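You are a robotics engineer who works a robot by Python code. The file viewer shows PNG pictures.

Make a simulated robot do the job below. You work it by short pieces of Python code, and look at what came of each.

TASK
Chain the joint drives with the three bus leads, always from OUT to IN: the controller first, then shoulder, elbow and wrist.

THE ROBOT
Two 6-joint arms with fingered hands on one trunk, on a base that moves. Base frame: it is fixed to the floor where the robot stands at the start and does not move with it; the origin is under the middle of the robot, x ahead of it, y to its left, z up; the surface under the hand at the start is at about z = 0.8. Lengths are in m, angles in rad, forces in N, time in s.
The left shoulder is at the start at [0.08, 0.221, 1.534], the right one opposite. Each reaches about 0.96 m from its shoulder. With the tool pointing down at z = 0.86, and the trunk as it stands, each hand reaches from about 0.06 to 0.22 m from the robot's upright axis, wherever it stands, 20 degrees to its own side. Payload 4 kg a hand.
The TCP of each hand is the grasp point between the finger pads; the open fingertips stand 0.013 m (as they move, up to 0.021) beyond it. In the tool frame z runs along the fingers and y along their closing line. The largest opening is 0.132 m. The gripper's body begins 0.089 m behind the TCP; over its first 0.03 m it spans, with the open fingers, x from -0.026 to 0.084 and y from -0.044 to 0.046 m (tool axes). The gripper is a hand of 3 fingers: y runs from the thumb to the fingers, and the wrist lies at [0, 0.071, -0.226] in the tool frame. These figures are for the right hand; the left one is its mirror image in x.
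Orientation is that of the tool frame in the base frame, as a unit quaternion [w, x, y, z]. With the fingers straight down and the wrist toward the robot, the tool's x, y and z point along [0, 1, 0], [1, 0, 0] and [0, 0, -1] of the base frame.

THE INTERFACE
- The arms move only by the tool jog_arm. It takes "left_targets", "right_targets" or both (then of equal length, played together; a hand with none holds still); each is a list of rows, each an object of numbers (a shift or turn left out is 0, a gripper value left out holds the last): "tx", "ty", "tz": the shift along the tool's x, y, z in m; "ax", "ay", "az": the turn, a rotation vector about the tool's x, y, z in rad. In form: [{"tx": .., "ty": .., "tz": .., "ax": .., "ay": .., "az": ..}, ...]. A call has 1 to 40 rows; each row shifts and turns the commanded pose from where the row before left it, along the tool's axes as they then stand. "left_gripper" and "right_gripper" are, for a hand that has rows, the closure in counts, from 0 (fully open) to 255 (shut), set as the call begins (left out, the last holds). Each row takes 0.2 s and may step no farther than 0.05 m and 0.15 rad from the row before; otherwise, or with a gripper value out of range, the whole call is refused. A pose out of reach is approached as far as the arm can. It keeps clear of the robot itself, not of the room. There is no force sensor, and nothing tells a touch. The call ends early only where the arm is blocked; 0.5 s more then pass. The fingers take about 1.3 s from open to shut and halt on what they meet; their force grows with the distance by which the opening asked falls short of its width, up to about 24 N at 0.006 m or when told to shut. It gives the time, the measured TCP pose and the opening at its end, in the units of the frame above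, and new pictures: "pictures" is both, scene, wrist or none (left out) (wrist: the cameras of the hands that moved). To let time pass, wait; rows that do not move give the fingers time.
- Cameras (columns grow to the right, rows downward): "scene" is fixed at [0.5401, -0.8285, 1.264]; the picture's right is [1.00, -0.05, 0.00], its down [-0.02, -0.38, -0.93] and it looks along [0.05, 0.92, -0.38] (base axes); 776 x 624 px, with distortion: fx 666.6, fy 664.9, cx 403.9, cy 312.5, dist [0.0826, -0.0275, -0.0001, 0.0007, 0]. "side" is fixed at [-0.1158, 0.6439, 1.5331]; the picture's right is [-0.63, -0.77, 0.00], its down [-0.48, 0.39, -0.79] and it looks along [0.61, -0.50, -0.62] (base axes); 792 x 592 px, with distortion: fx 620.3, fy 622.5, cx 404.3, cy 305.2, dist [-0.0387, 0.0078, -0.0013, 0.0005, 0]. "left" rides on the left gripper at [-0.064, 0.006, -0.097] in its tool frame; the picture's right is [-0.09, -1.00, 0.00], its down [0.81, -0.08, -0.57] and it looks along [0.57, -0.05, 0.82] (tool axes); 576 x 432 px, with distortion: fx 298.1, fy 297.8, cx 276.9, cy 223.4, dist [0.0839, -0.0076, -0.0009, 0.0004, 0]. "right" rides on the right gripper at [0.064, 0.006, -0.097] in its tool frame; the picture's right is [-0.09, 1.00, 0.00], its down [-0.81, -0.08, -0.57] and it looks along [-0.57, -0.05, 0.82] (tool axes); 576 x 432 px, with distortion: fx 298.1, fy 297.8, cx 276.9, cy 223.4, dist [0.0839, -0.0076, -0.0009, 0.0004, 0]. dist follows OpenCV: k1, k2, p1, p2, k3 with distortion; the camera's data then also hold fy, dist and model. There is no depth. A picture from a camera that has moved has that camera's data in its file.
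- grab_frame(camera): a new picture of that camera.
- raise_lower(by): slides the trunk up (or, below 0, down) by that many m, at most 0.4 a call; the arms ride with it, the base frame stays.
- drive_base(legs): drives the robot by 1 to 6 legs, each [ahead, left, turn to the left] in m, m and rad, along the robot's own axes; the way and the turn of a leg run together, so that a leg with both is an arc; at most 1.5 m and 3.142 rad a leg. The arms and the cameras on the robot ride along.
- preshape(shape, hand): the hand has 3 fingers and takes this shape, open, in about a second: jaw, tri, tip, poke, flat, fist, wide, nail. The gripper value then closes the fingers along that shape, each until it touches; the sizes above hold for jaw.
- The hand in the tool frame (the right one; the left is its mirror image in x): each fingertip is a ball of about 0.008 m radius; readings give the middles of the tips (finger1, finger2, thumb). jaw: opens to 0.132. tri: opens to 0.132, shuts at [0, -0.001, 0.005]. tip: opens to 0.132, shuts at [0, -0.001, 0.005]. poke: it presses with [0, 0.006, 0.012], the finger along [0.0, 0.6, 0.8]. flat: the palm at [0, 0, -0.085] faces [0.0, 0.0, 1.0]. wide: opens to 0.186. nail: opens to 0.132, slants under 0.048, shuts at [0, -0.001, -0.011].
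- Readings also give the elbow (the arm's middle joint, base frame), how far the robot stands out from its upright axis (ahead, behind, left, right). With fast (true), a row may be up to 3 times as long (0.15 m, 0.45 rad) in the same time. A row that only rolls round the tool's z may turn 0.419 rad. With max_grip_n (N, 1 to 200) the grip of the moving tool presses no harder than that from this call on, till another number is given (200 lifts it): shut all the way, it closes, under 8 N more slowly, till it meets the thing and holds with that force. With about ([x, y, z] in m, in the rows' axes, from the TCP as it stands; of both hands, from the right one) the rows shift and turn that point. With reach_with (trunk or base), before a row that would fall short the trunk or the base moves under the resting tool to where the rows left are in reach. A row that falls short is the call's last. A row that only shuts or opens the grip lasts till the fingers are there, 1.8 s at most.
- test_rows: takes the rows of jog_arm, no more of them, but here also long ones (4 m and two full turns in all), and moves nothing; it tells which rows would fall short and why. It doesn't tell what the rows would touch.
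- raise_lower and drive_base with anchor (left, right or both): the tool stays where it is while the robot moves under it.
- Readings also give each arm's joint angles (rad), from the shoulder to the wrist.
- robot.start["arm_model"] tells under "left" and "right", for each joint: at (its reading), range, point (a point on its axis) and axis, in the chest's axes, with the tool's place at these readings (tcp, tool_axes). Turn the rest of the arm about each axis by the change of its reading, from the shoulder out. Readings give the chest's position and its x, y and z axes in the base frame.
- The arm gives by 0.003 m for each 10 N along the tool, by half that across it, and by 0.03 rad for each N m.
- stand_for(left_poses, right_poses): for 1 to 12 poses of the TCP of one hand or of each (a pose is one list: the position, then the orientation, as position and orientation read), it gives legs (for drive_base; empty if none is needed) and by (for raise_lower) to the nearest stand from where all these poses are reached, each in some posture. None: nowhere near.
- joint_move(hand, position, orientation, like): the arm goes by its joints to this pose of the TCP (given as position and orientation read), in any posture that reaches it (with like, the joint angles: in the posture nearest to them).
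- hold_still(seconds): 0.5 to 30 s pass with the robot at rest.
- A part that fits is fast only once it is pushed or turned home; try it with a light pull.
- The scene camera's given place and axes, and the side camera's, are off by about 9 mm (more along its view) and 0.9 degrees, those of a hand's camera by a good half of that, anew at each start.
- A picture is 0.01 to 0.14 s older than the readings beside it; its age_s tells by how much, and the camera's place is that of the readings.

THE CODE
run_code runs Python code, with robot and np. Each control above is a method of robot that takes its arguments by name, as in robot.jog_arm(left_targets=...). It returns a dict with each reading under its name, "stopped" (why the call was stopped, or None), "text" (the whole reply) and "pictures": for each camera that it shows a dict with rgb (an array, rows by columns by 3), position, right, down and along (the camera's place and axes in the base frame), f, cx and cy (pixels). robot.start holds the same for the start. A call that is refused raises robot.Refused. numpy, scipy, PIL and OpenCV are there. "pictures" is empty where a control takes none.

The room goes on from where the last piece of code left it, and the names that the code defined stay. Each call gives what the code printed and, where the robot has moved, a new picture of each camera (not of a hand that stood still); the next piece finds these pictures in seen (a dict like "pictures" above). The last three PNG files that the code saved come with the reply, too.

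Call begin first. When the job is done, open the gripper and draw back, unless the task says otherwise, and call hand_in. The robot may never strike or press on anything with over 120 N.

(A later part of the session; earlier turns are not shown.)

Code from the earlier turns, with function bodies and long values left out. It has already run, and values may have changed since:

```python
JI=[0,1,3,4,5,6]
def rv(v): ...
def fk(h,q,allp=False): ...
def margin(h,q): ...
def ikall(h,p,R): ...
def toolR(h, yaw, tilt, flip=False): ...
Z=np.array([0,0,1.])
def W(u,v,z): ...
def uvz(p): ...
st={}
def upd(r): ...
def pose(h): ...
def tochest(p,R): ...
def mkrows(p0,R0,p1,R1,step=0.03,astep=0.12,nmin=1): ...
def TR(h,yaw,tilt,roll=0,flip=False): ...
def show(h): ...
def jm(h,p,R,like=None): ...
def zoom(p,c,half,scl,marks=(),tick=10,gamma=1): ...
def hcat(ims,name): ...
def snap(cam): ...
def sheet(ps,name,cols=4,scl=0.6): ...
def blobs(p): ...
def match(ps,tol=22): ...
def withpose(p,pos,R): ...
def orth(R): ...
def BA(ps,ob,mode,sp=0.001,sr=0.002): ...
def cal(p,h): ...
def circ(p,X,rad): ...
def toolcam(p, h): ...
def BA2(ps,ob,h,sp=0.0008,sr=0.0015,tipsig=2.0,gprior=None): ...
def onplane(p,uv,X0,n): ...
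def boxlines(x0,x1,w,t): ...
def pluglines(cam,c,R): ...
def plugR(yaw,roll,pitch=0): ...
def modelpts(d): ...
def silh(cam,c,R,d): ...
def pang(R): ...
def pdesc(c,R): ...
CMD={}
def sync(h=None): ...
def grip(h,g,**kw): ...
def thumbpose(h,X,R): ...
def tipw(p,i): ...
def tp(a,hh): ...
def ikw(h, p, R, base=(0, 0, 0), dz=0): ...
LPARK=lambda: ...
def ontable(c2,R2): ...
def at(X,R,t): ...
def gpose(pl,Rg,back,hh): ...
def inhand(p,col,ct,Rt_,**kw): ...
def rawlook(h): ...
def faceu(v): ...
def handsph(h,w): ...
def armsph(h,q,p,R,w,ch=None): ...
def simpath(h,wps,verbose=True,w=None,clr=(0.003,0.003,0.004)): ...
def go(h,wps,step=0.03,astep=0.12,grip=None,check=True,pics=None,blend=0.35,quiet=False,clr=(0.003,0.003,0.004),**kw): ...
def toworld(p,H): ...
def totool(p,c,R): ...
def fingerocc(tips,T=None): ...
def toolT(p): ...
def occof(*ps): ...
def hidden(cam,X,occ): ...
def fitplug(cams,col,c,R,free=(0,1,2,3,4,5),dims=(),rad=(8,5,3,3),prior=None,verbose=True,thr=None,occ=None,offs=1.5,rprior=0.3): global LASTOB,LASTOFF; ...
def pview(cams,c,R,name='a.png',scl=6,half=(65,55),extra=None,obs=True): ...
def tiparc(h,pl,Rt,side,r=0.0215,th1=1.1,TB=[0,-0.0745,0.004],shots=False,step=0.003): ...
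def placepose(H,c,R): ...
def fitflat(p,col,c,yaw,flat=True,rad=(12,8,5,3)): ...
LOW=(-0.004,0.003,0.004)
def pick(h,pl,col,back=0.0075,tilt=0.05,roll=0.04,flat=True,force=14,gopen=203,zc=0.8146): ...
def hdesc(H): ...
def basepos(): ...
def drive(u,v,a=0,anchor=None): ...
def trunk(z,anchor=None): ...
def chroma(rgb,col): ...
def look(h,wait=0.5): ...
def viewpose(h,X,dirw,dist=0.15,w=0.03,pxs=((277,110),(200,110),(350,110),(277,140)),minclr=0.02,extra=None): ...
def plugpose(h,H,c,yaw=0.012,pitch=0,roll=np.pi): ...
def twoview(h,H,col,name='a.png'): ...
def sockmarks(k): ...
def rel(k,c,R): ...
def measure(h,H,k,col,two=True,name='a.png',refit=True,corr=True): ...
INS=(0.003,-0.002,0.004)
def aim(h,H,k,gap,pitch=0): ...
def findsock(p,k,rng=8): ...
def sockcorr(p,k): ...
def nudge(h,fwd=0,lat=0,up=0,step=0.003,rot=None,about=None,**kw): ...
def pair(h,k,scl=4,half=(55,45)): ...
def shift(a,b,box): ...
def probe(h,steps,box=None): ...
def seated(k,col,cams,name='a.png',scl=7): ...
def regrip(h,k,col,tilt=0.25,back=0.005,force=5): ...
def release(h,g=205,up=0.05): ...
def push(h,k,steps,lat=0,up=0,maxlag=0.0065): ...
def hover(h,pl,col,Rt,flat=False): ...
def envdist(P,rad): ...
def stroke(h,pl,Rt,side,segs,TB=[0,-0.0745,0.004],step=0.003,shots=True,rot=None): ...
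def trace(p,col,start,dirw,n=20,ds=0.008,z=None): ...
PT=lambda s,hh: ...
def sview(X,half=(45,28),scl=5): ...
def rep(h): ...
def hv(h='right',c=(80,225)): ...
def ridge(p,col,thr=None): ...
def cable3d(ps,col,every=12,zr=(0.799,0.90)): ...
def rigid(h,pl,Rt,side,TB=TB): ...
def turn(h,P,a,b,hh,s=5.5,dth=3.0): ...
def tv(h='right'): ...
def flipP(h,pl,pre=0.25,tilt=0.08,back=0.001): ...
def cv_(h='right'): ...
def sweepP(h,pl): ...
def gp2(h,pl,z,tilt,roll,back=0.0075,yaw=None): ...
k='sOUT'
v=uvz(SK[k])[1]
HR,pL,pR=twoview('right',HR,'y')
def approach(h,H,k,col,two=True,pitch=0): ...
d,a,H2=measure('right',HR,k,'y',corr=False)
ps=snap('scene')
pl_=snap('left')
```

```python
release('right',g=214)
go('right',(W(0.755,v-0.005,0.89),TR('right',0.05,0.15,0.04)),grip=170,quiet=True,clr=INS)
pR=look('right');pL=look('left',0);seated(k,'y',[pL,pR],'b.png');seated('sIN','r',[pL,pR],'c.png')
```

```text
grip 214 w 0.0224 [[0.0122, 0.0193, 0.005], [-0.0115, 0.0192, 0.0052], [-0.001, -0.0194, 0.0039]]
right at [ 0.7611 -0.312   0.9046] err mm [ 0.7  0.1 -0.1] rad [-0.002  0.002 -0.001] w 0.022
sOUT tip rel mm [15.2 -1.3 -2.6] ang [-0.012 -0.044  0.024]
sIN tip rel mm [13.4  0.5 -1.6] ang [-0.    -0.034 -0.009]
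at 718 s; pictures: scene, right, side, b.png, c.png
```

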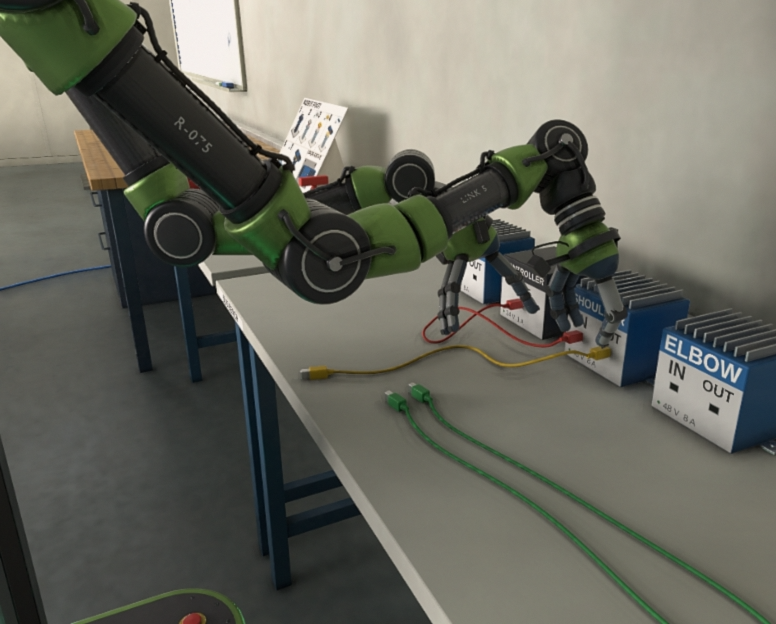

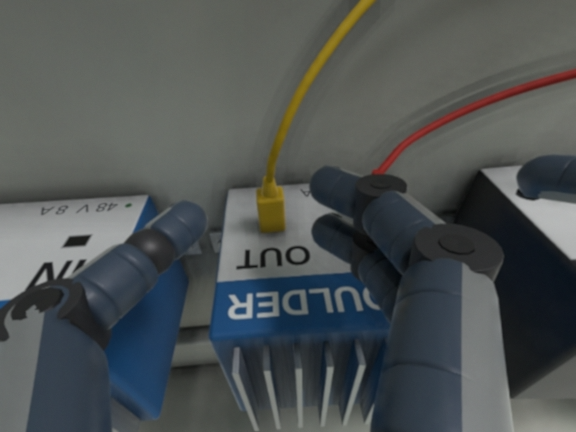

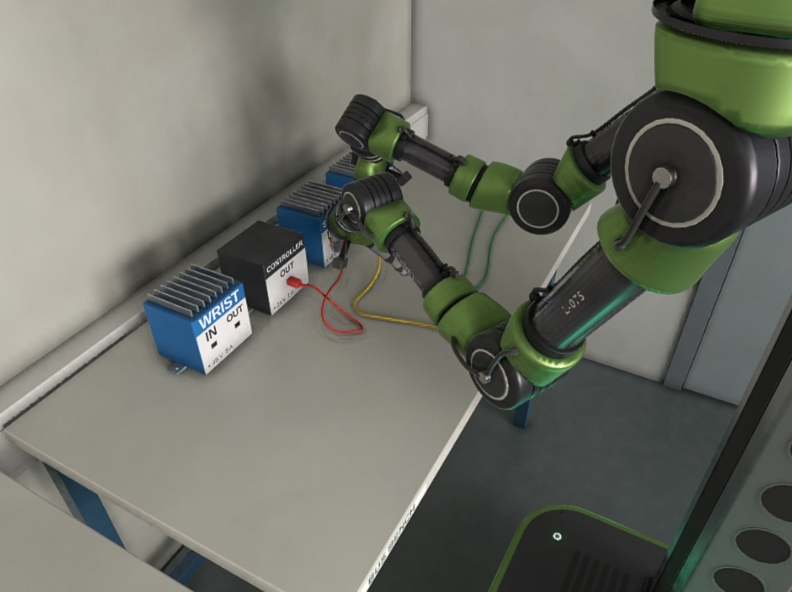

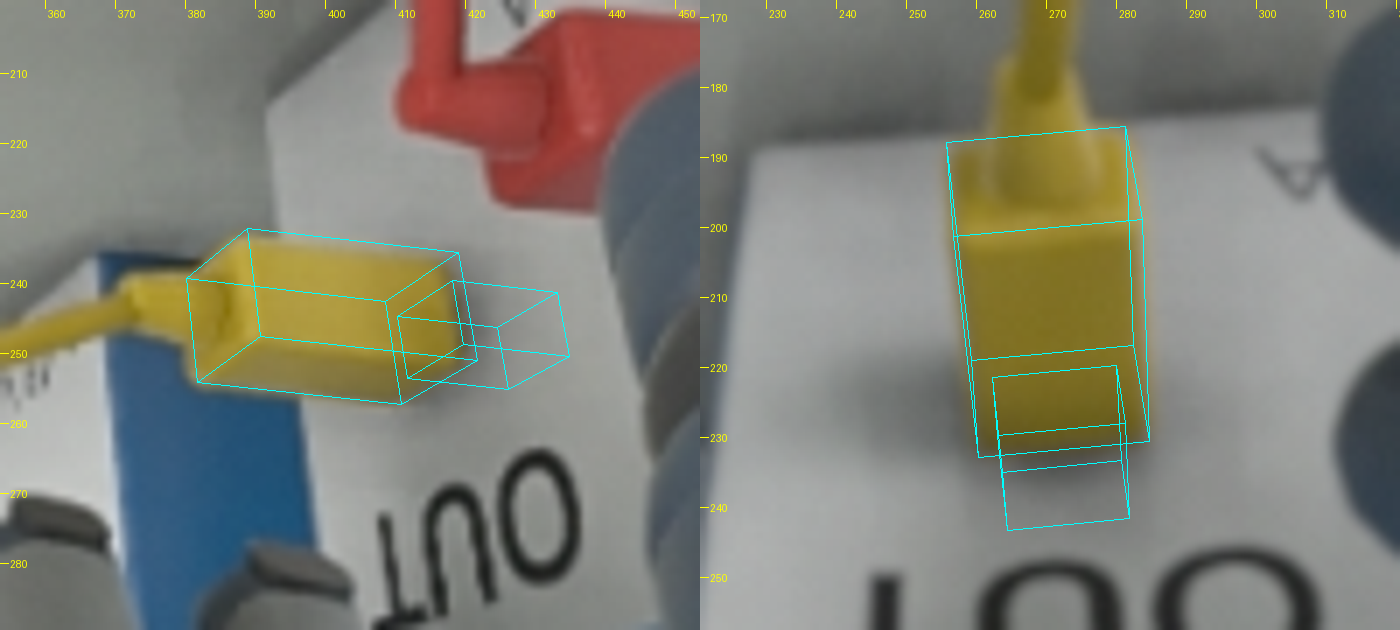

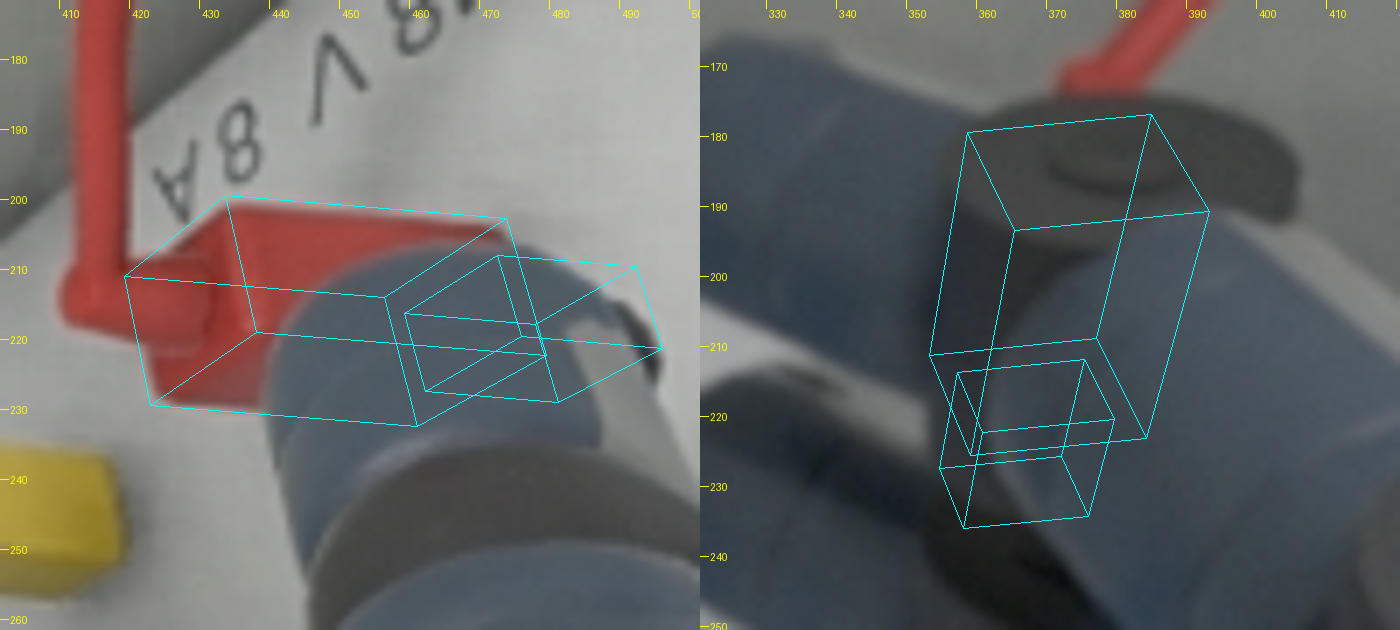

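```python
go('left',[(W(0.62,-0.12,0.96),TR('left',-1.3,0.55)),(W(0.58,0.10,1.08),TR('left',-0.6,0.7))],quiet=True)
go('right',(W(0.68,-0.33,0.93),TR('right',0.3,0.3,0.04)),quiet=True)
def mg(h,p,R,base,cz):
    so=ikw(h,p,R,base=base,dz=cz-1.533)
    so=[q for q in so if q[JI][4]<0] or so
    return max([margin(h,q) for q in so],default=-1)
for bu,bv,cz in ((0.0,0.1,1.37),(0.0,0.0,1.37),(0.0,-0.1,1.37),(0.0,-0.1,1.42),(-0.05,-0.1,1.40),(0.0,-0.2,1.42)):
    print((bu,bv,cz),'pick',[round(mg('right',W(0.427,-0.126,0.82),TR('right',-0.28,t,r),(bu,bv,0),cz),2) for t,r in ((0.08,-0.25),(0.05,0),(0.08,0.76))],
      'place',[[round(mg('right',W(*uv,0.82),TR('right',y,0.05,0),(bu,bv,0),cz),2) for y in (1.3,1.6,1.9,2.2)] for uv in ((0.47,-0.15),(0.55,-0.15),(0.61,-0.3))])
```

```text
(0.0, 0.1, 1.37) pick [-1, -1, np.float64(0.28)] place [[np.float64(0.09), np.float64(0.02), np.float64(0.37), np.float64(0.62)], [np.float64(0.11), -1, np.float64(0.35), np.float64(0.66)], [-1, np.float64(0.32), np.float64(0.65), np.float64(0.62)]]
(0.0, 0.0, 1.37) pick [-1, -1, np.float64(0.3)] place [[np.float64(0.41), np.float64(0.04), np.float64(0.07), np.float64(0.42)], [np.float64(0.37), np.float64(0.0), np.float64(0.1), np.float64(0.44)], [np.float64(0.0), np.float64(0.1), np.float64(0.45), np.float64(0.68)]]
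(0.0, -0.1, 1.37) pick [-1, -1, np.float64(0.3)] place [[np.float64(0.67), np.float64(0.33), -1, np.float64(0.15)], [np.float64(0.6), np.float64(0.25), -1, np.float64(0.22)], [np.float64(0.24), -1, np.float64(0.23), np.float64(0.57)]]
(0.0, -0.1, 1.42) pick [-1, -1, np.float64(0.45)] place [[np.float64(0.74), np.float64(0.37), -1, np.float64(0.19)], [np.float64(0.66), np.float64(0.28), -1, np.float64(0.27)], [np.float64(0.27), -1, np.float64(0.28), np.float64(0.64)]]
(-0.05, -0.1, 1.4) pick [-1, -1, np.float64(0.39)] place [[np.float64(0.66), np.float64(0.3), -1, np.float64(0.22)], [np.float64(0.61), np.float64(0.24), -1, np.float64(0.29)], [np.float64(0.27), -1, np.float64(0.28), np.float64(0.64)]]
(0.0, -0.2, 1.42) pick [-1, -1, np.float64(0.45)] place [[np.float64(0.75), np.float64(0.61), np.float64(0.23), -1], [np.float64(0.86), np.float64(0.52), np.float64(0.12), np.float64(0.04)], [np.float64(0.52), np.float64(0.12), np.float64(0.03), np.float64(0.43)]]
at 722 s; pictures: scene, right, left, side
```

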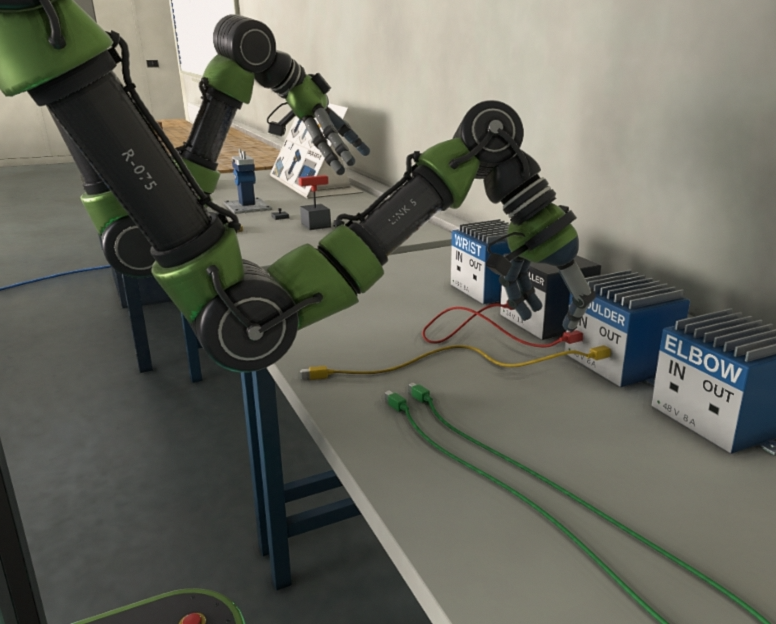

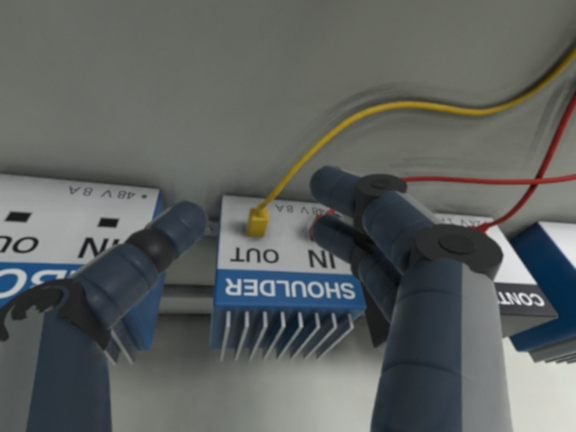

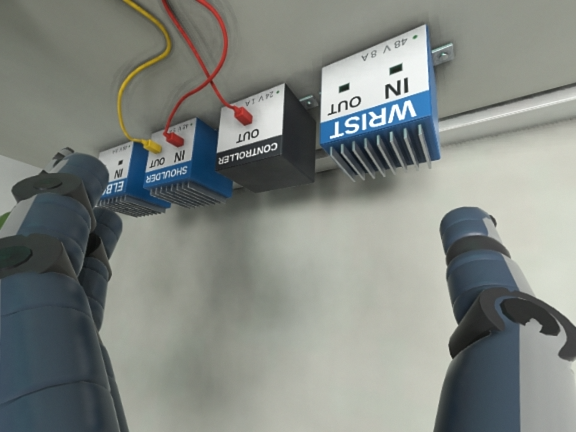

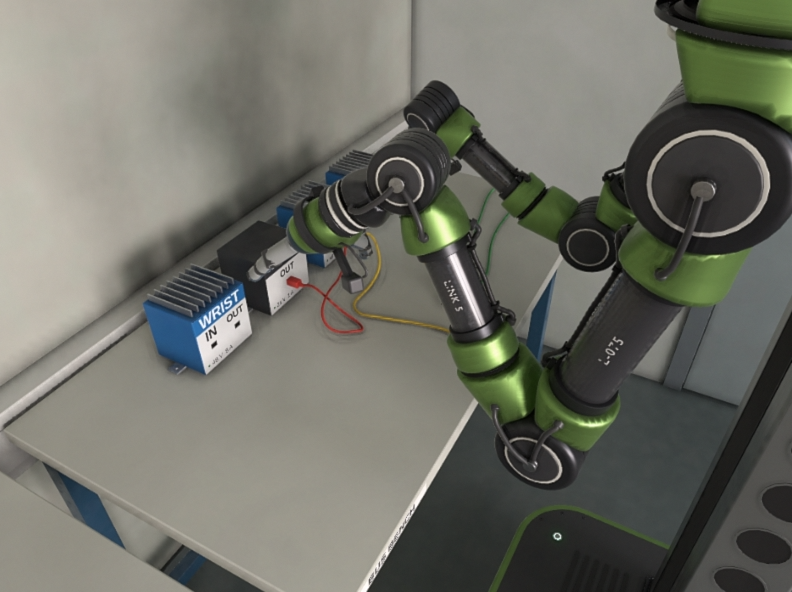

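```python
def scan(h,uv,base,cz,tilt=0.05,roll=0,z=0.82,ys=np.arange(-3.0,3.2,0.4)):
    out=[]
    for y in ys:
        so=ikw(h,W(*uv,z),TR(h,y,tilt,roll),base=base,dz=cz-1.533)
        a=[q for q in so if q[JI][4]<0]
        out.append('%.1f:%s'%(y,'--' if not a else '%.2f/%.1f'%(margin(h,a[0]),a[0][JI][5])))
    print(h,uv,base,cz,' '.join(out))
for h in ('right','left'):
    for uv in ((0.427,-0.126),(0.62,-0.33)):
        scan(h,uv,(0.02,-0.15,0),1.38)
```

```text
right (0.427, -0.126) (0.02, -0.15, 0) 1.38 -3.0:0.44/2.0 -2.6:0.20/1.7 -2.2:-- -1.8:-- -1.4:-- -1.0:-- -0.6:-- -0.2:-- 0.2:-- 0.6:0.17/-1.5 1.0:0.42/-1.8 1.4:0.66/-2.2 1.8:0.38/-2.6 2.2:-- 2.6:0.36/2.6 3.0:0.60/2.2
right (0.62, -0.33) (0.02, -0.15, 0) 1.38 -3.0:0.22/1.5 -2.6:0.04/1.2 -2.2:-- -1.8:-- -1.4:-- -1.0:-- -0.6:-- -0.2:0.15/-1.3 0.2:0.37/-1.6 0.6:0.60/-2.0 1.0:0.65/-2.4 1.4:0.17/-2.8 1.8:0.07/2.9 2.2:0.54/2.5 2.6:0.60/2.1 3.0:0.37/1.7
left (0.427, -0.126) (0.02, -0.15, 0) 1.38 -3.0:0.53/2.1 -2.6:0.48/2.5 -2.2:0.00/3.0 -1.8:0.25/-2.8 -1.4:0.61/-2.3 -1.0:0.47/-1.9 -0.6:0.22/-1.6 -0.2:-- 0.2:-- 0.6:-- 1.0:-- 1.4:-- 1.8:-- 2.2:-- 2.6:0.12/1.6 3.0:0.36/1.9
left (0.62, -0.33) (0.02, -0.15, 0) 1.38 -3.0:0.64/2.1 -2.6:0.42/2.6 -2.2:-- -1.8:0.46/-2.5 -1.4:0.78/-2.0 -1.0:0.54/-1.6 -0.6:-- -0.2:-- 0.2:-- 0.6:-- 1.0:-- 1.4:-- 1.8:-- 2.2:-- 2.6:-- 3.0:0.37/1.7
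at 722 s; pictures: none, as the robot has not moved
```

```python
for j in robot.start['arm_model']['left']['joints'] if isinstance(robot.start['arm_model']['left'],dict) and 'joints' in robot.start['arm_model']['left'] else []: print(j['range'])
print(JI)
for base,cz in (((0.02,-0.15,0),1.38),((0.02,-0.3,0),1.38),((0.02,-0.45,0),1.38)):
  print(base)
  for uv,y in (((0.427,-0.126),2.86),((0.48,-0.16),-2.8),((0.53,-0.2),-2.3),((0.57,-0.25),-1.8),((0.60,-0.30),-1.3),((0.63,-0.34),-0.8),((0.66,-0.38),-0.3)):
    print('  ',y,[np.round(q[JI],2).tolist() for q in ikw('left',W(*uv,0.83),TR('left',y,0.05,0),base=base,dz=cz-1.533)])
```

```text
[0, 1, 3, 4, 5, 6]
(0.02, -0.15, 0)
   2.86 [[-0.35, 0.0, 1.82, 0.72, -1.76, 1.82], [-0.35, 0.0, 1.82, -2.43, 1.76, -1.32]]
   -2.8 [[-0.41, 0.05, 1.76, 0.53, -1.36, 2.35], [-0.41, 0.05, 1.76, -2.61, 1.36, -0.79]]
   -2.3 [[-0.51, 0.16, 1.63, 0.2, -1.12, 2.92]]
   -1.8 [[-0.63, 0.32, 1.41, -0.24, -1.08, -2.68]]
   -1.3 [[-0.72, 0.55, 1.06, -0.58, -1.21, -2.03], [-0.72, 0.55, 1.06, 2.56, 1.21, 1.11]]
   -0.8 []
   -0.3 []
(0.02, -0.3, 0)
   2.86 []
   -2.8 [[-0.03, -0.03, 1.86, 0.66, -1.58, 2.05], [-0.03, -0.03, 1.86, -2.48, 1.58, -1.09]]
   -2.3 [[-0.17, 0.03, 1.79, 0.41, -1.25, 2.58], [-0.17, 0.03, 1.79, -2.73, 1.25, -0.56]]
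   -1.8 []
   -1.3 [[-0.49, 0.28, 1.46, -0.46, -1.22, -2.32], [-0.49, 0.28, 1.46, 2.68, 1.22, 0.82]]
   -0.8 [[-0.57, 0.51, 1.12, -0.67, -1.44, -1.76], [-0.57, 0.51, 1.13, 2.47, 1.44, 1.38]]
   -0.3 [[-0.6, 0.93, 0.35, -0.67, -1.5, -1.12], [-0.6, 0.93, 0.34, 2.47, 1.5, 2.02]]
(0.02, -0.45, 0)
   2.86 []
   -2.8 [[0.37, 0.03, 1.78, 0.72, -1.82, 1.75], [0.37, 0.03, 1.78, -2.42, 1.82, -1.39]]
   -2.3 [[0.22, 0.04, 1.78, 0.58, -1.43, 2.24], [0.22, 0.04, 1.78, -2.56, 1.43, -0.9]]
   -1.8 [[0.02, 0.06, 1.75, 0.21, -1.15, 2.89]]
   -1.3 [[-0.18, 0.15, 1.65, -0.27, -1.15, -2.64]]
   -0.8 [[-0.31, 0.31, 1.43, -0.59, -1.37, -2.03], [-0.31, 0.31, 1.43, 2.55, 1.37, 1.11]]
   -0.3 [[-0.39, 0.54, 1.06, -0.7, -1.62, -1.5], [-0.39, 0.54, 1.06, 2.44, 1.62, 1.64]]
at 722 s; pictures: none, as the robot has not moved
```

```python
def clear(h):
    P,rad=armsph(h,np.array(st[h+'_joint angles']),*pose(h),st[h+'_grip_width']);Q=uvz(P)
    d,db=envdist(P,rad);print(h,'v range %.3f %.3f'%((Q[:,1]-rad).min(),(Q[:,1]+rad).max()),'table %.3f box %.3f'%(d.min(),db.min()))
go('right',(W(0.62,-0.33,1.03),TR('right',0.6,0.6,0.0)),quiet=True)
trunk(1.385);drive(0.02,-0.15);clear('right');clear('left');show('left')
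go('left',(W(0.50,-0.02,1.02),TR('left',-1.0,0.3)),quiet=True)
tp_,tR=W(0.45,-0.08,0.97),TR('left',3.0,0.1)
so=[q for q in ikall('left',*tochest(tp_,tR)) if q[5]<0];print(np.round(so,2),np.round(st['left_joint angles'],2))
def jcheck(h,q1,n=24):
    q0=np.array(st[h+'_joint angles']);o='left' if h=='right' else 'right'
    Po,ro=armsph(o,np.array(st[o+'_joint angles']),*pose(o),st[o+'_grip_width']);out=[]
    ch=np.array(st['chest position']);pc,Rc_=tochest(np.zeros(3),np.eye(3))
    for t in np.linspace(0,1,n):
        q=q0+(q1-q0)*t;p,R=fk(h,q)[:2];pw,Rw=Rc_.T@(p-pc),Rc_.T@R
        P,rad=armsph(h,q,pw,Rw,st[h+'_grip_width']);d,db=envdist(P,rad);do=(np.linalg.norm(P[:,None]-Po[None],axis=2)-rad[:,None]-ro[None]).min()
        out.append([d.min(),db.min(),do,*uvz(pw)])
    out=np.array(out);print('joint path clear table/box/arm',np.round(out[:,:3].min(0),3),'tcp box',np.round(out[:,3:].min(0),2),np.round(out[:,3:].max(0),2))
jcheck('left',so[0])
```

```text
chest z 1.3848
base [ 0.0205 -0.1492 -0.008 ] chest z 1.3841
right v range -0.474 -0.317 table 0.225 box 0.242
left v range -0.044 0.131 table 0.229 box 0.281
left uvz [0.54   0.0338 1.128 ] z-axis [ 0.5299 -0.3669 -0.7646] x [ 0.6312 -0.4314  0.6445] q [-0.04   0.126  2.534 -0.291 -1.74  -2.054] w 0.1316
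[] [-0.24  0.03  0.    2.37 -0.32 -1.7  -2.38]
Traceback (most recent call last):
  File "code132", line 18, in <module>
    jcheck('left',so[0])
                  ~~^^^
IndexError: list index out of range
at 728 s; pictures: scene, right, left, side
```

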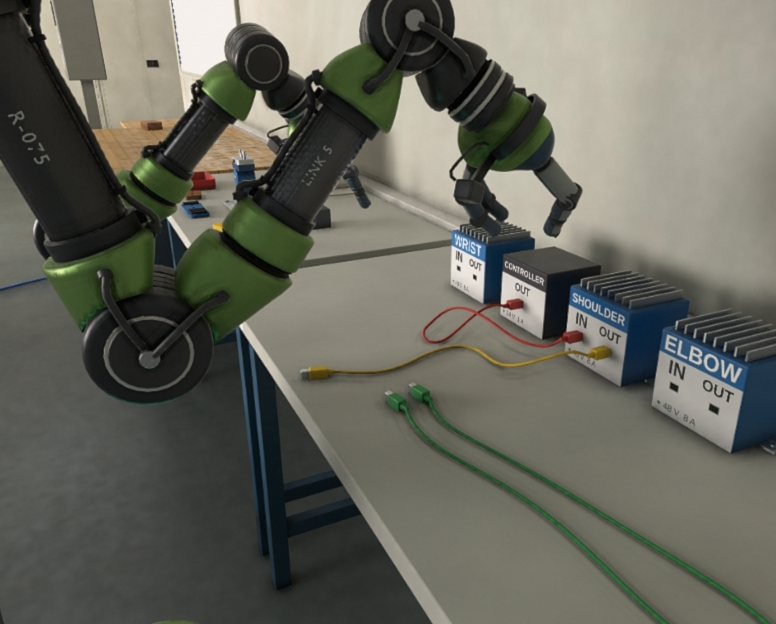

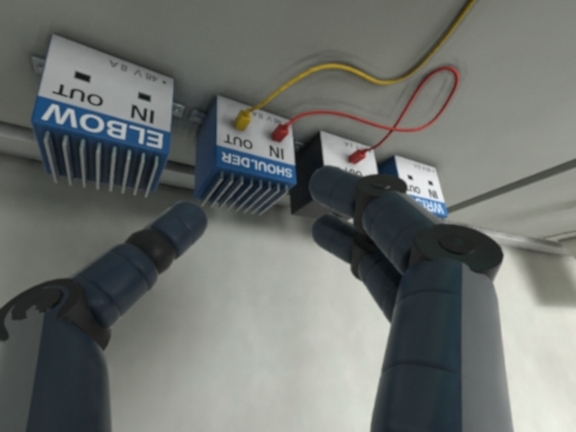

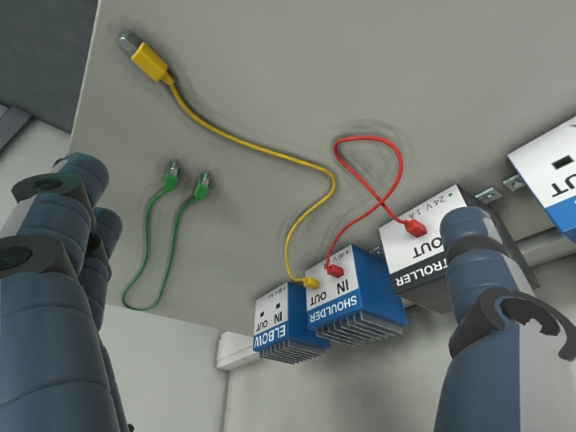

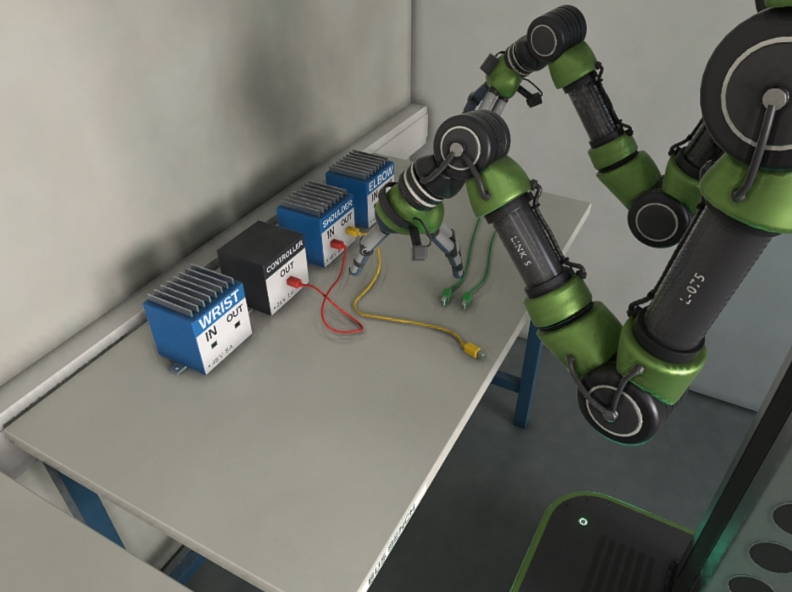

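```python
go('right',(W(0.56,-0.52,1.07),TR('right',0.3,0.7,0.0)),quiet=True);clear('right')
tp_,tR=W(0.47,-0.05,0.96),TR('left',-2.9,-0.1)
so=[q for q in ikall('left',*tochest(tp_,tR)) if q[5]<0];print(np.round(so,2))
jcheck('left',so[0])
```

```text
right v range -0.587 -0.328 table 0.244 box 0.264
[[-0.16  0.01  0.    2.21  0.61 -1.77  2.2 ]]
joint path clear table/box/arm [0.144 0.222 0.292] tcp box [ 0.47 -0.1   0.96] [ 0.6  -0.02  1.08]
at 730 s; pictures: scene, right, side
```

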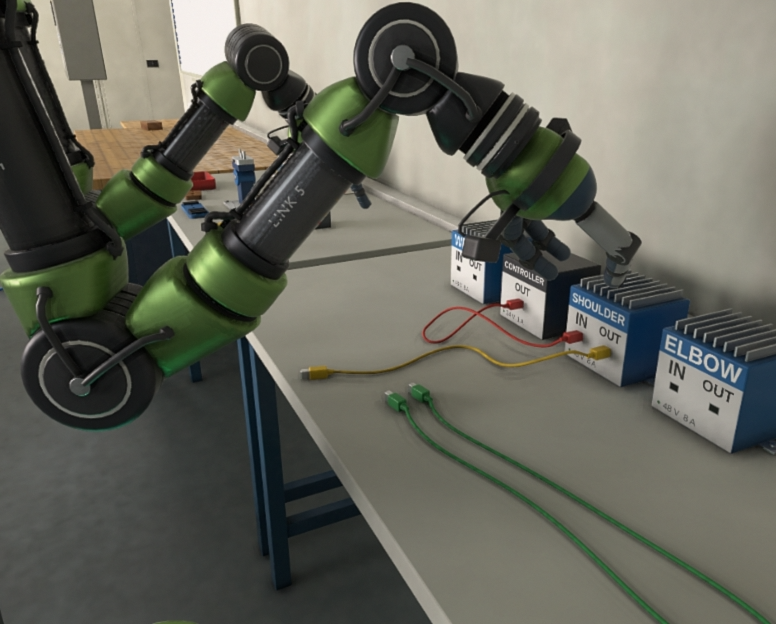

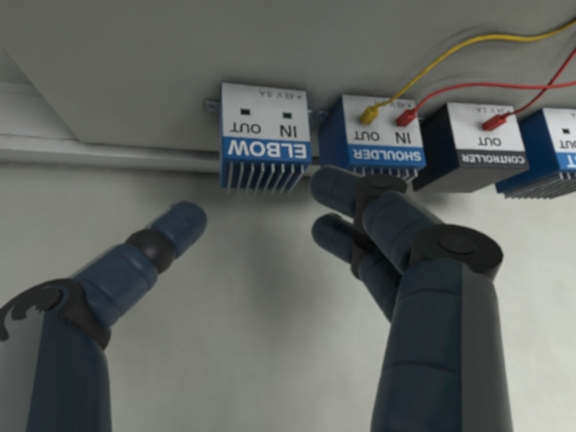

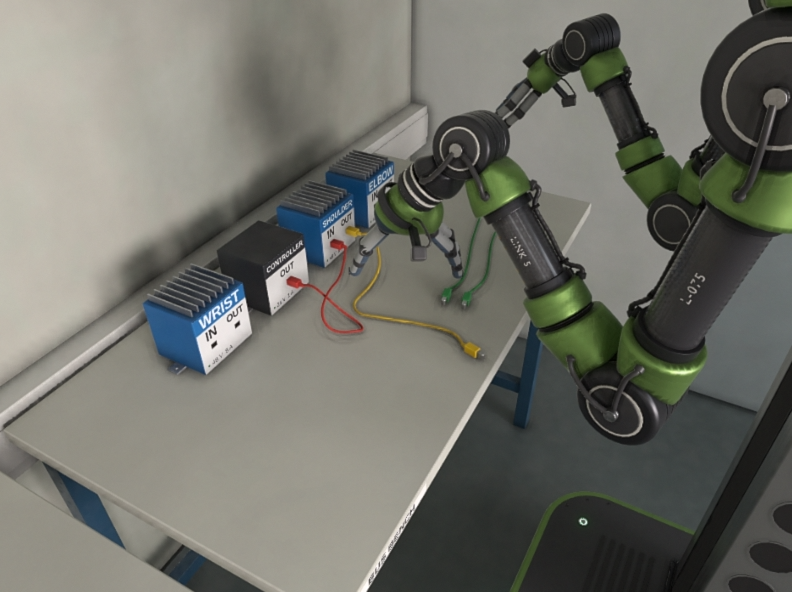

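```python
jm('left',tp_,tR,like=so[0]);sync()
go('left',[(W(0.44,-0.115,0.88),TR('left',3.0,0.0)),(W(0.432,-0.126,0.85),TR('left',2.86,0.05))],grip=180);p=look('left')
y2=fitflat(p,'y',W(0.427,-0.126,0.81),2.86,False);pview([p],*y2)
```

```text
like [-0.16  0.01  0.    2.21  0.61 -1.77  2.2 ]
left uvz [ 0.4691 -0.0503  0.9611] z-axis [ 0.0961  0.0268 -0.995 ] x [-0.9658 -0.2394 -0.0997] q [-0.166 -0.002  2.222  0.604 -1.772  2.211] w 0.1316
left at [ 0.4321 -0.125   0.8487] err mm [ 0.1  1.  -1.3] rad [-0.003 -0.003 -0.004] w 0.0449
fit n [69] med 0.16 c [ 0.4284 -0.1272  0.8085] yaw,roll,pitch [2.884 1.571 0.   ] {} sig [0.0001 0.0001 0.0044] off [0. 0.]
at 738 s; pictures: scene, left, side, a.png
```

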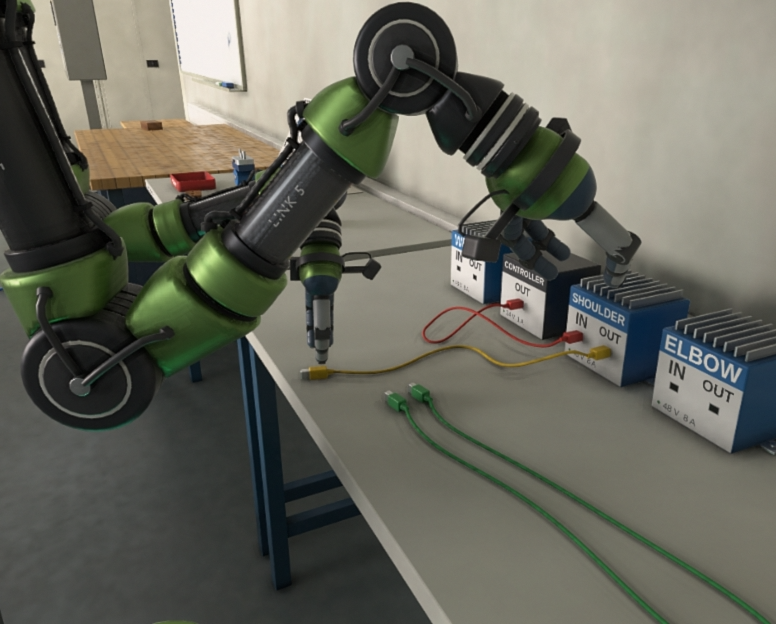

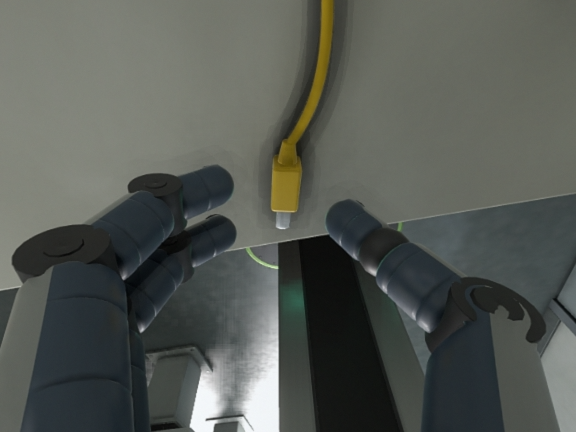

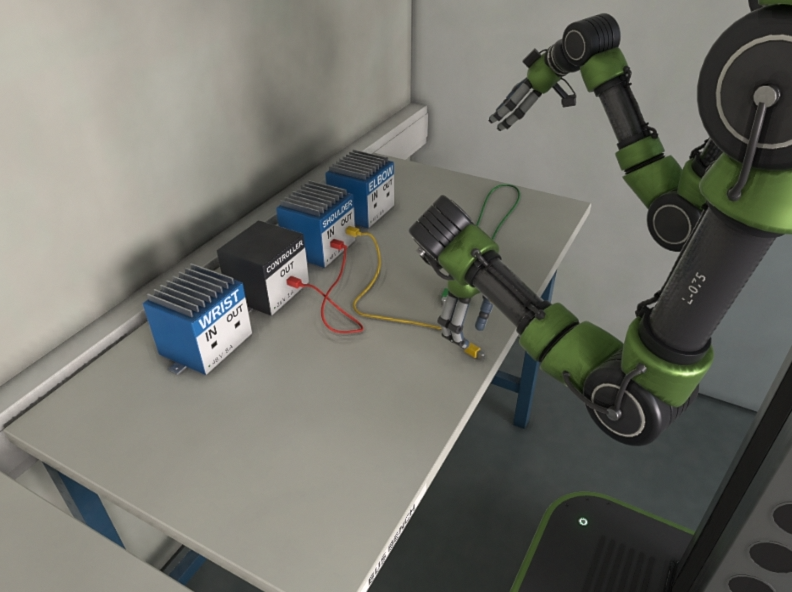

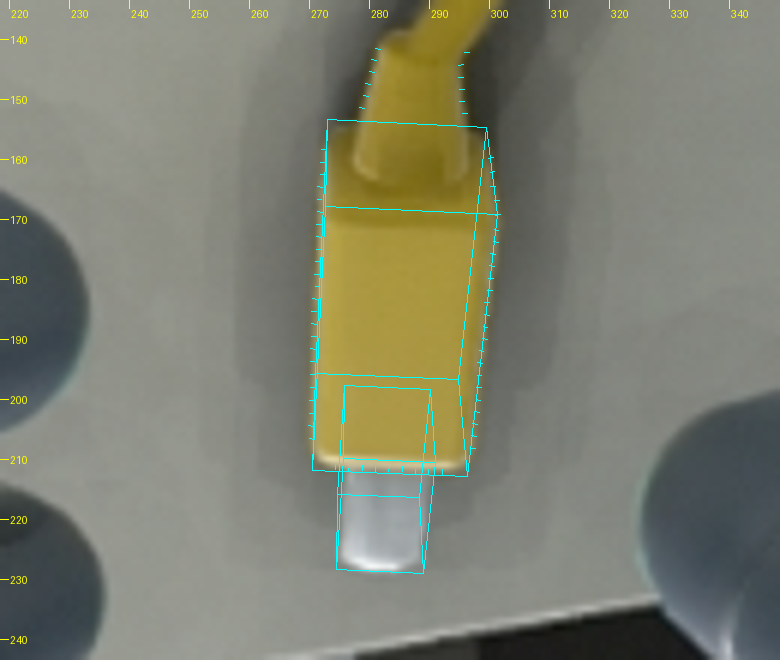

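```python
HL=pick('left',y2,'y',back=0.004,roll=0,flat=False,force=12,gopen=205,zc=0.8160)
wps=[(W(0.45,-0.135,0.885),TR('left',3.1,0.05)),(W(0.50,-0.18,0.895),TR('left',-2.8,0.05))]
print(simpath('left',wps));go('left',wps,step=0.015)
go('right',(W(0.52,-0.47,1.16),TR('right',0.3,0.9,0.0)),quiet=True);clear('right')
```

```text
fit n [73] med 0.33 c [ 0.4267 -0.1267  0.8085] yaw,roll,pitch [2.879 1.571 0.   ] {} sig [0.0001 0.0001 0.0048] off [0. 0.]
corr [-0.0002 -0.0003  0.    ]
left at [ 0.4306 -0.127   0.815 ] err mm [-0.1  0.4 -1. ] rad [-0.001  0.     0.001] w 0.025
grip 255 w 0.0086 [[-0.0122, 0.0128, 0.0047], [0.0117, 0.0122, 0.0049], [-0.0001, -0.0124, 0.0044]]
expected in hand [3.8 0.6 7.3]
left at [ 0.4295 -0.127   0.85  ] err mm [-1.3  0.5 -1. ] rad [-0.003 -0.001 -0.003] w 0.0082
[[-0.0122, 0.0128, 0.0047], [0.0117, 0.0122, 0.0049], [-0.0001, -0.0124, 0.0044]] 0.0082
in hand c [3.6 0.9 4.3] axis [ 0.986 -0.134  0.098] wide [ 0.103  0.027 -0.994]
  q [-0.34  0.06  1.91  0.68 -1.72  2.09] margin 0.24 err 0.0000 clear table/box/arm mm [ 46. 266. 285.] [4, 14, 12]
  q [-0.42  0.16  1.81  0.51 -1.48  2.45] margin 0.24 err 0.0000 clear table/box/arm mm [ 71. 227. 258.] [4, 14, 12]
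True
left at [ 0.5003 -0.1825  0.8948] err mm [ 0.3 -2.5 -0.2] rad [-0.002  0.005 -0.001] w 0.0081
  q [ 0.33  0.06  2.57 -0.16 -1.61 -1.96] margin 0.00 err 0.0247 clear table/box/arm mm [242. 273. 239.] [18, 0, 9]
Traceback (most recent call last):
  File "code135", line 4, in <module>
    go('right',(W(0.52,-0.47,1.16),TR('right',0.3,0.9,0.0)),quiet=True);clear('right')
    ~~^^^^^^^^^^^^^^^^^^^^^^^^^^^^^^^^^^^^^^^^^^^^^^^^^^^^^^^^^^^^^^^^^
  File "code43", line 48, in go
    simpath(h,wps,True,w,clr); raise Exception('path not ok')
                               ^^^^^^^^^^^^^^^^^^^^^^^^^^^^^^
Exception: path not ok
at 748 s; pictures: scene, left, side, a.png
```

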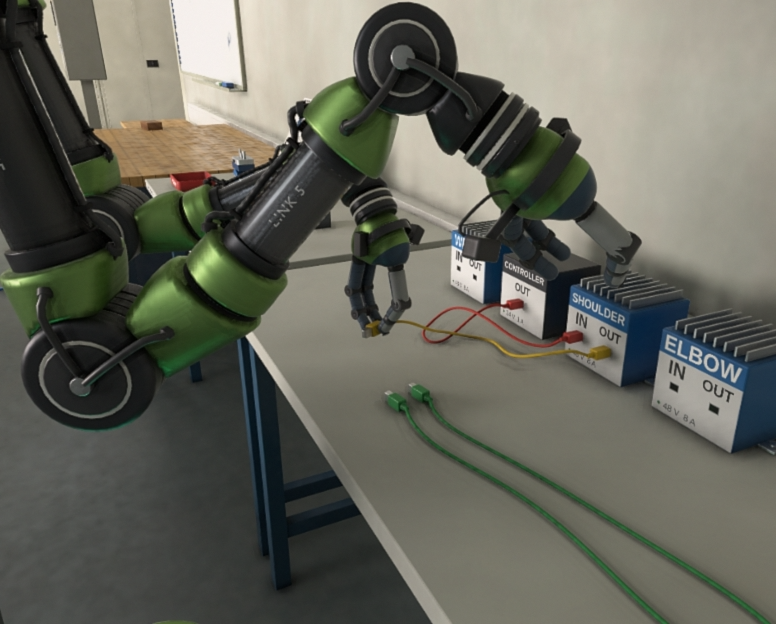

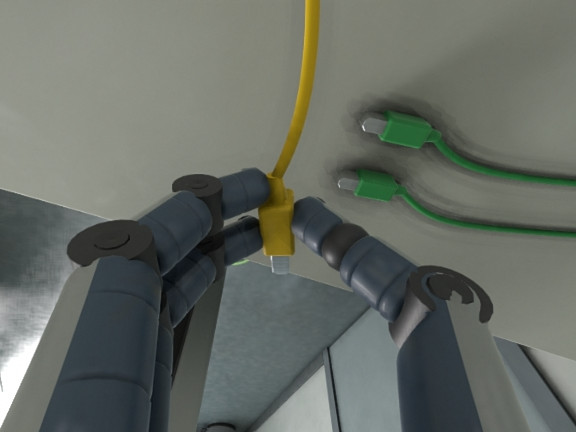

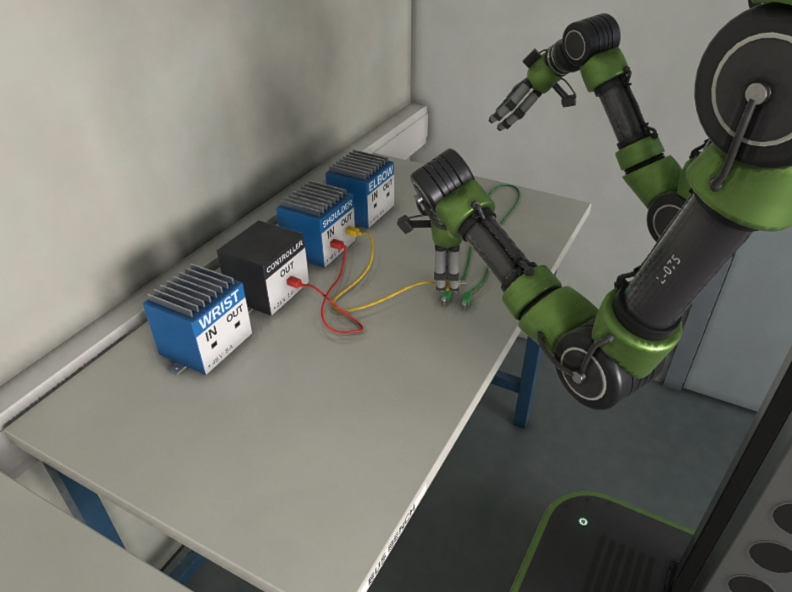

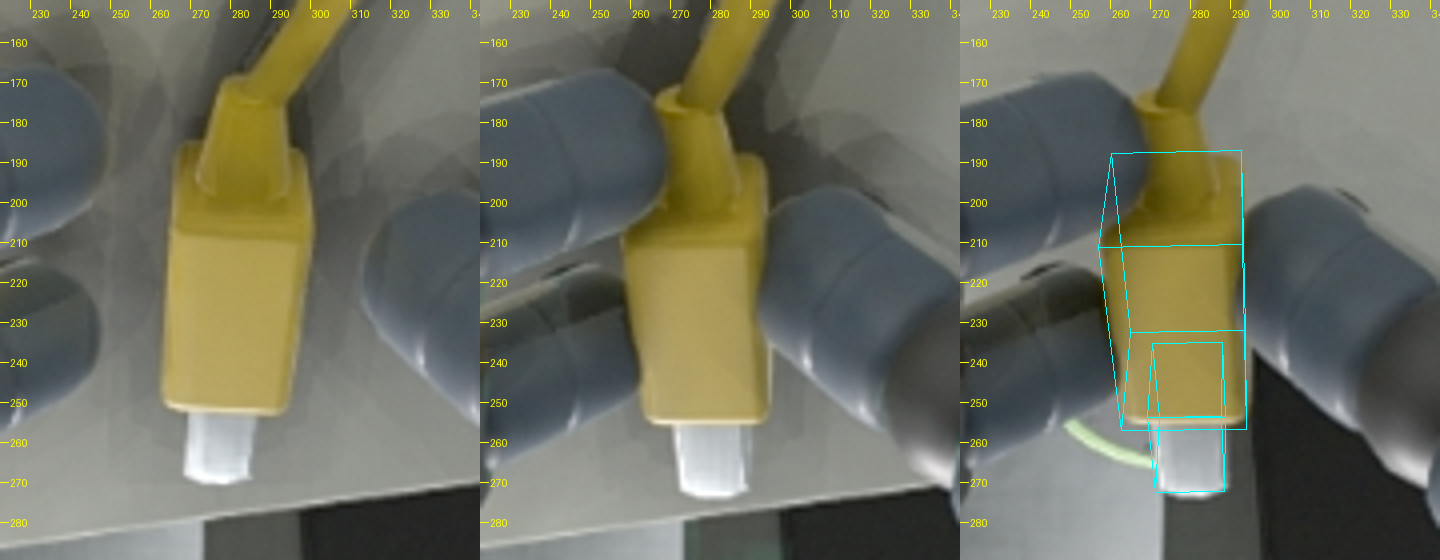

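```python
go('left',(W(0.55,-0.27,0.895),TR('left',-2.6,0.05)),step=0.015)
drive(0.03,-0.42,anchor='left');clear('right');show('left')
wps=[(W(0.60,-0.33,0.87),TR('left',-2.25,0.05)),(W(0.615,-0.345,0.835),TR('left',-2.1,0.05)),(W(0.615,-0.345,0.8165),TR('left',-2.1,0.05))]
print(simpath('left',wps,clr=LOW))
```

```text
left at [ 0.5515 -0.2688  0.8964] err mm [1.5 1.2 1.4] rad [0.    0.003 0.001] w 0.0081
base [ 0.0258 -0.424  -0.005 ] chest z 1.3834
right v range -0.858 -0.598 table 0.237 box 0.122
left uvz [ 0.5506 -0.2673  0.8971] z-axis [-0.0441 -0.0273 -0.9987] x [-0.8554 -0.5153  0.0519] q [ 0.007  0.122  1.871  0.609 -1.611  2.279] w 0.0081
  q [-0.16  0.2   1.68  0.37 -1.29  2.66] margin 0.34 err 0.0000 clear table/box/arm mm [ 54. 148. 322.] [4, 14, 18]
  q [-0.21  0.22  1.56  0.26 -1.13  2.81] margin 0.19 err 0.0000 clear table/box/arm mm [ 19. 137. 316.] [4, 14, 18]
  q [-0.21  0.22  1.51  0.27 -1.08  2.8 ] margin 0.19 err 0.0002 clear table/box/arm mm [  1. 137. 316.] [4, 14, 18]
True
at 757 s; pictures: scene, right, left, side
```

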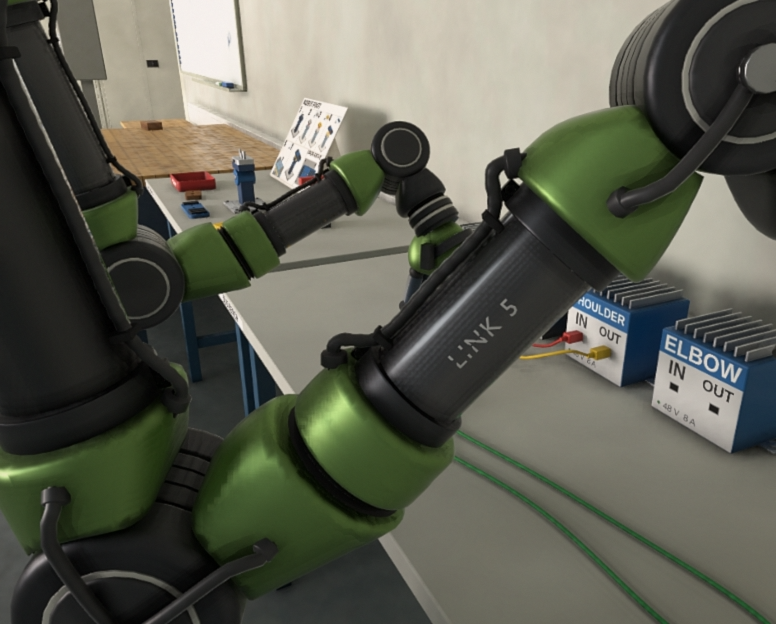

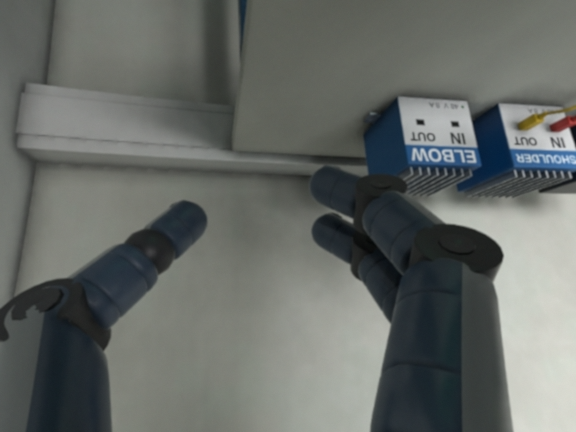

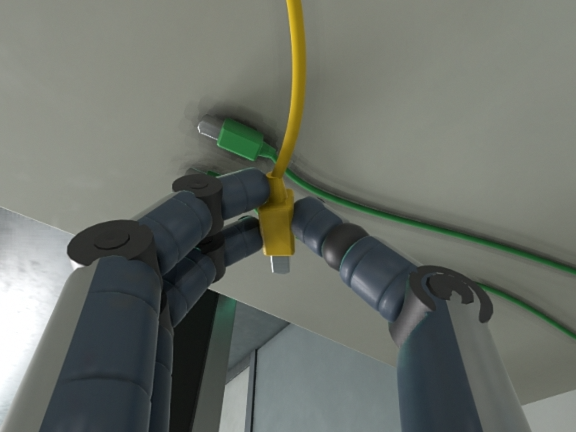

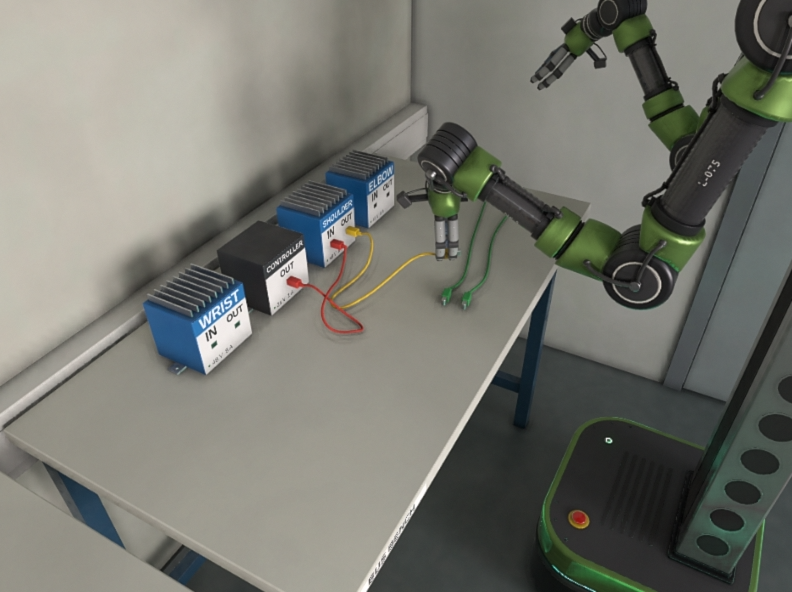

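```python
wps=[(W(0.60,-0.35,0.87),TR('left',-2.3,0.05)),(W(0.625,-0.40,0.835),TR('left',-2.12,0.05)),(W(0.625,-0.40,0.8168),TR('left',-2.12,0.05))]
print(simpath('left',wps,clr=LOW));go('left',wps[:2],step=0.012,clr=LOW);go('left',wps[2],step=0.005,clr=LOW)
grip('left',215);grip('left',190)
go('left',(CMD['left'][0]+Z*0.045,CMD['left'][1]),step=0.01,clr=LOW);p=look('left')
y2=fitflat(p,'y',W(0.624,-0.404,0.81),-1.95,False);pview([p],*y2)
```

```text
q [-0.2   0.22  1.66  0.38 -1.29  2.64] margin 0.36 err 0.0000 clear table/box/arm mm [ 54. 145. 317.] [4, 14, 18]
  q [-0.31  0.29  1.46  0.21 -1.08  2.9 ] margin 0.11 err 0.0000 clear table/box/arm mm [ 19. 126. 300.] [4, 14, 18]
  q [-0.31  0.29  1.41  0.22 -1.03  2.88] margin 0.11 err 0.0002 clear table/box/arm mm [  1. 125. 300.] [4, 14, 18]
True
left at [ 0.6248 -0.4003  0.833 ] err mm [-0.2 -0.3 -2. ] rad [-0.     0.002  0.001] w 0.0081
left at [ 0.6248 -0.4003  0.8151] err mm [-0.2 -0.3 -1.7] rad [ 0.002  0.001 -0.002] w 0.0081
grip 215 w 0.0218 [[-0.0115, 0.0192, 0.0055], [0.0126, 0.019, 0.0053], [-0.0001, -0.02, 0.0037]]
grip 190 w 0.0322 [[-0.0128, 0.0248, 0.0047], [0.0121, 0.0246, 0.0041], [-0.0006, -0.0265, 0.004]]
left at [ 0.6248 -0.3988  0.8597] err mm [-0.2  1.3 -1.5] rad [ 0.002  0.    -0.001] w 0.0326
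fit n [67] med 0.14 c [ 0.6246 -0.4038  0.8085] yaw,roll,pitch [-1.705  1.571  0.   ] {} sig [0.0001 0.0001 0.005 ] off [0. 0.]
at 766 s; pictures: scene, left, side, a.png
```

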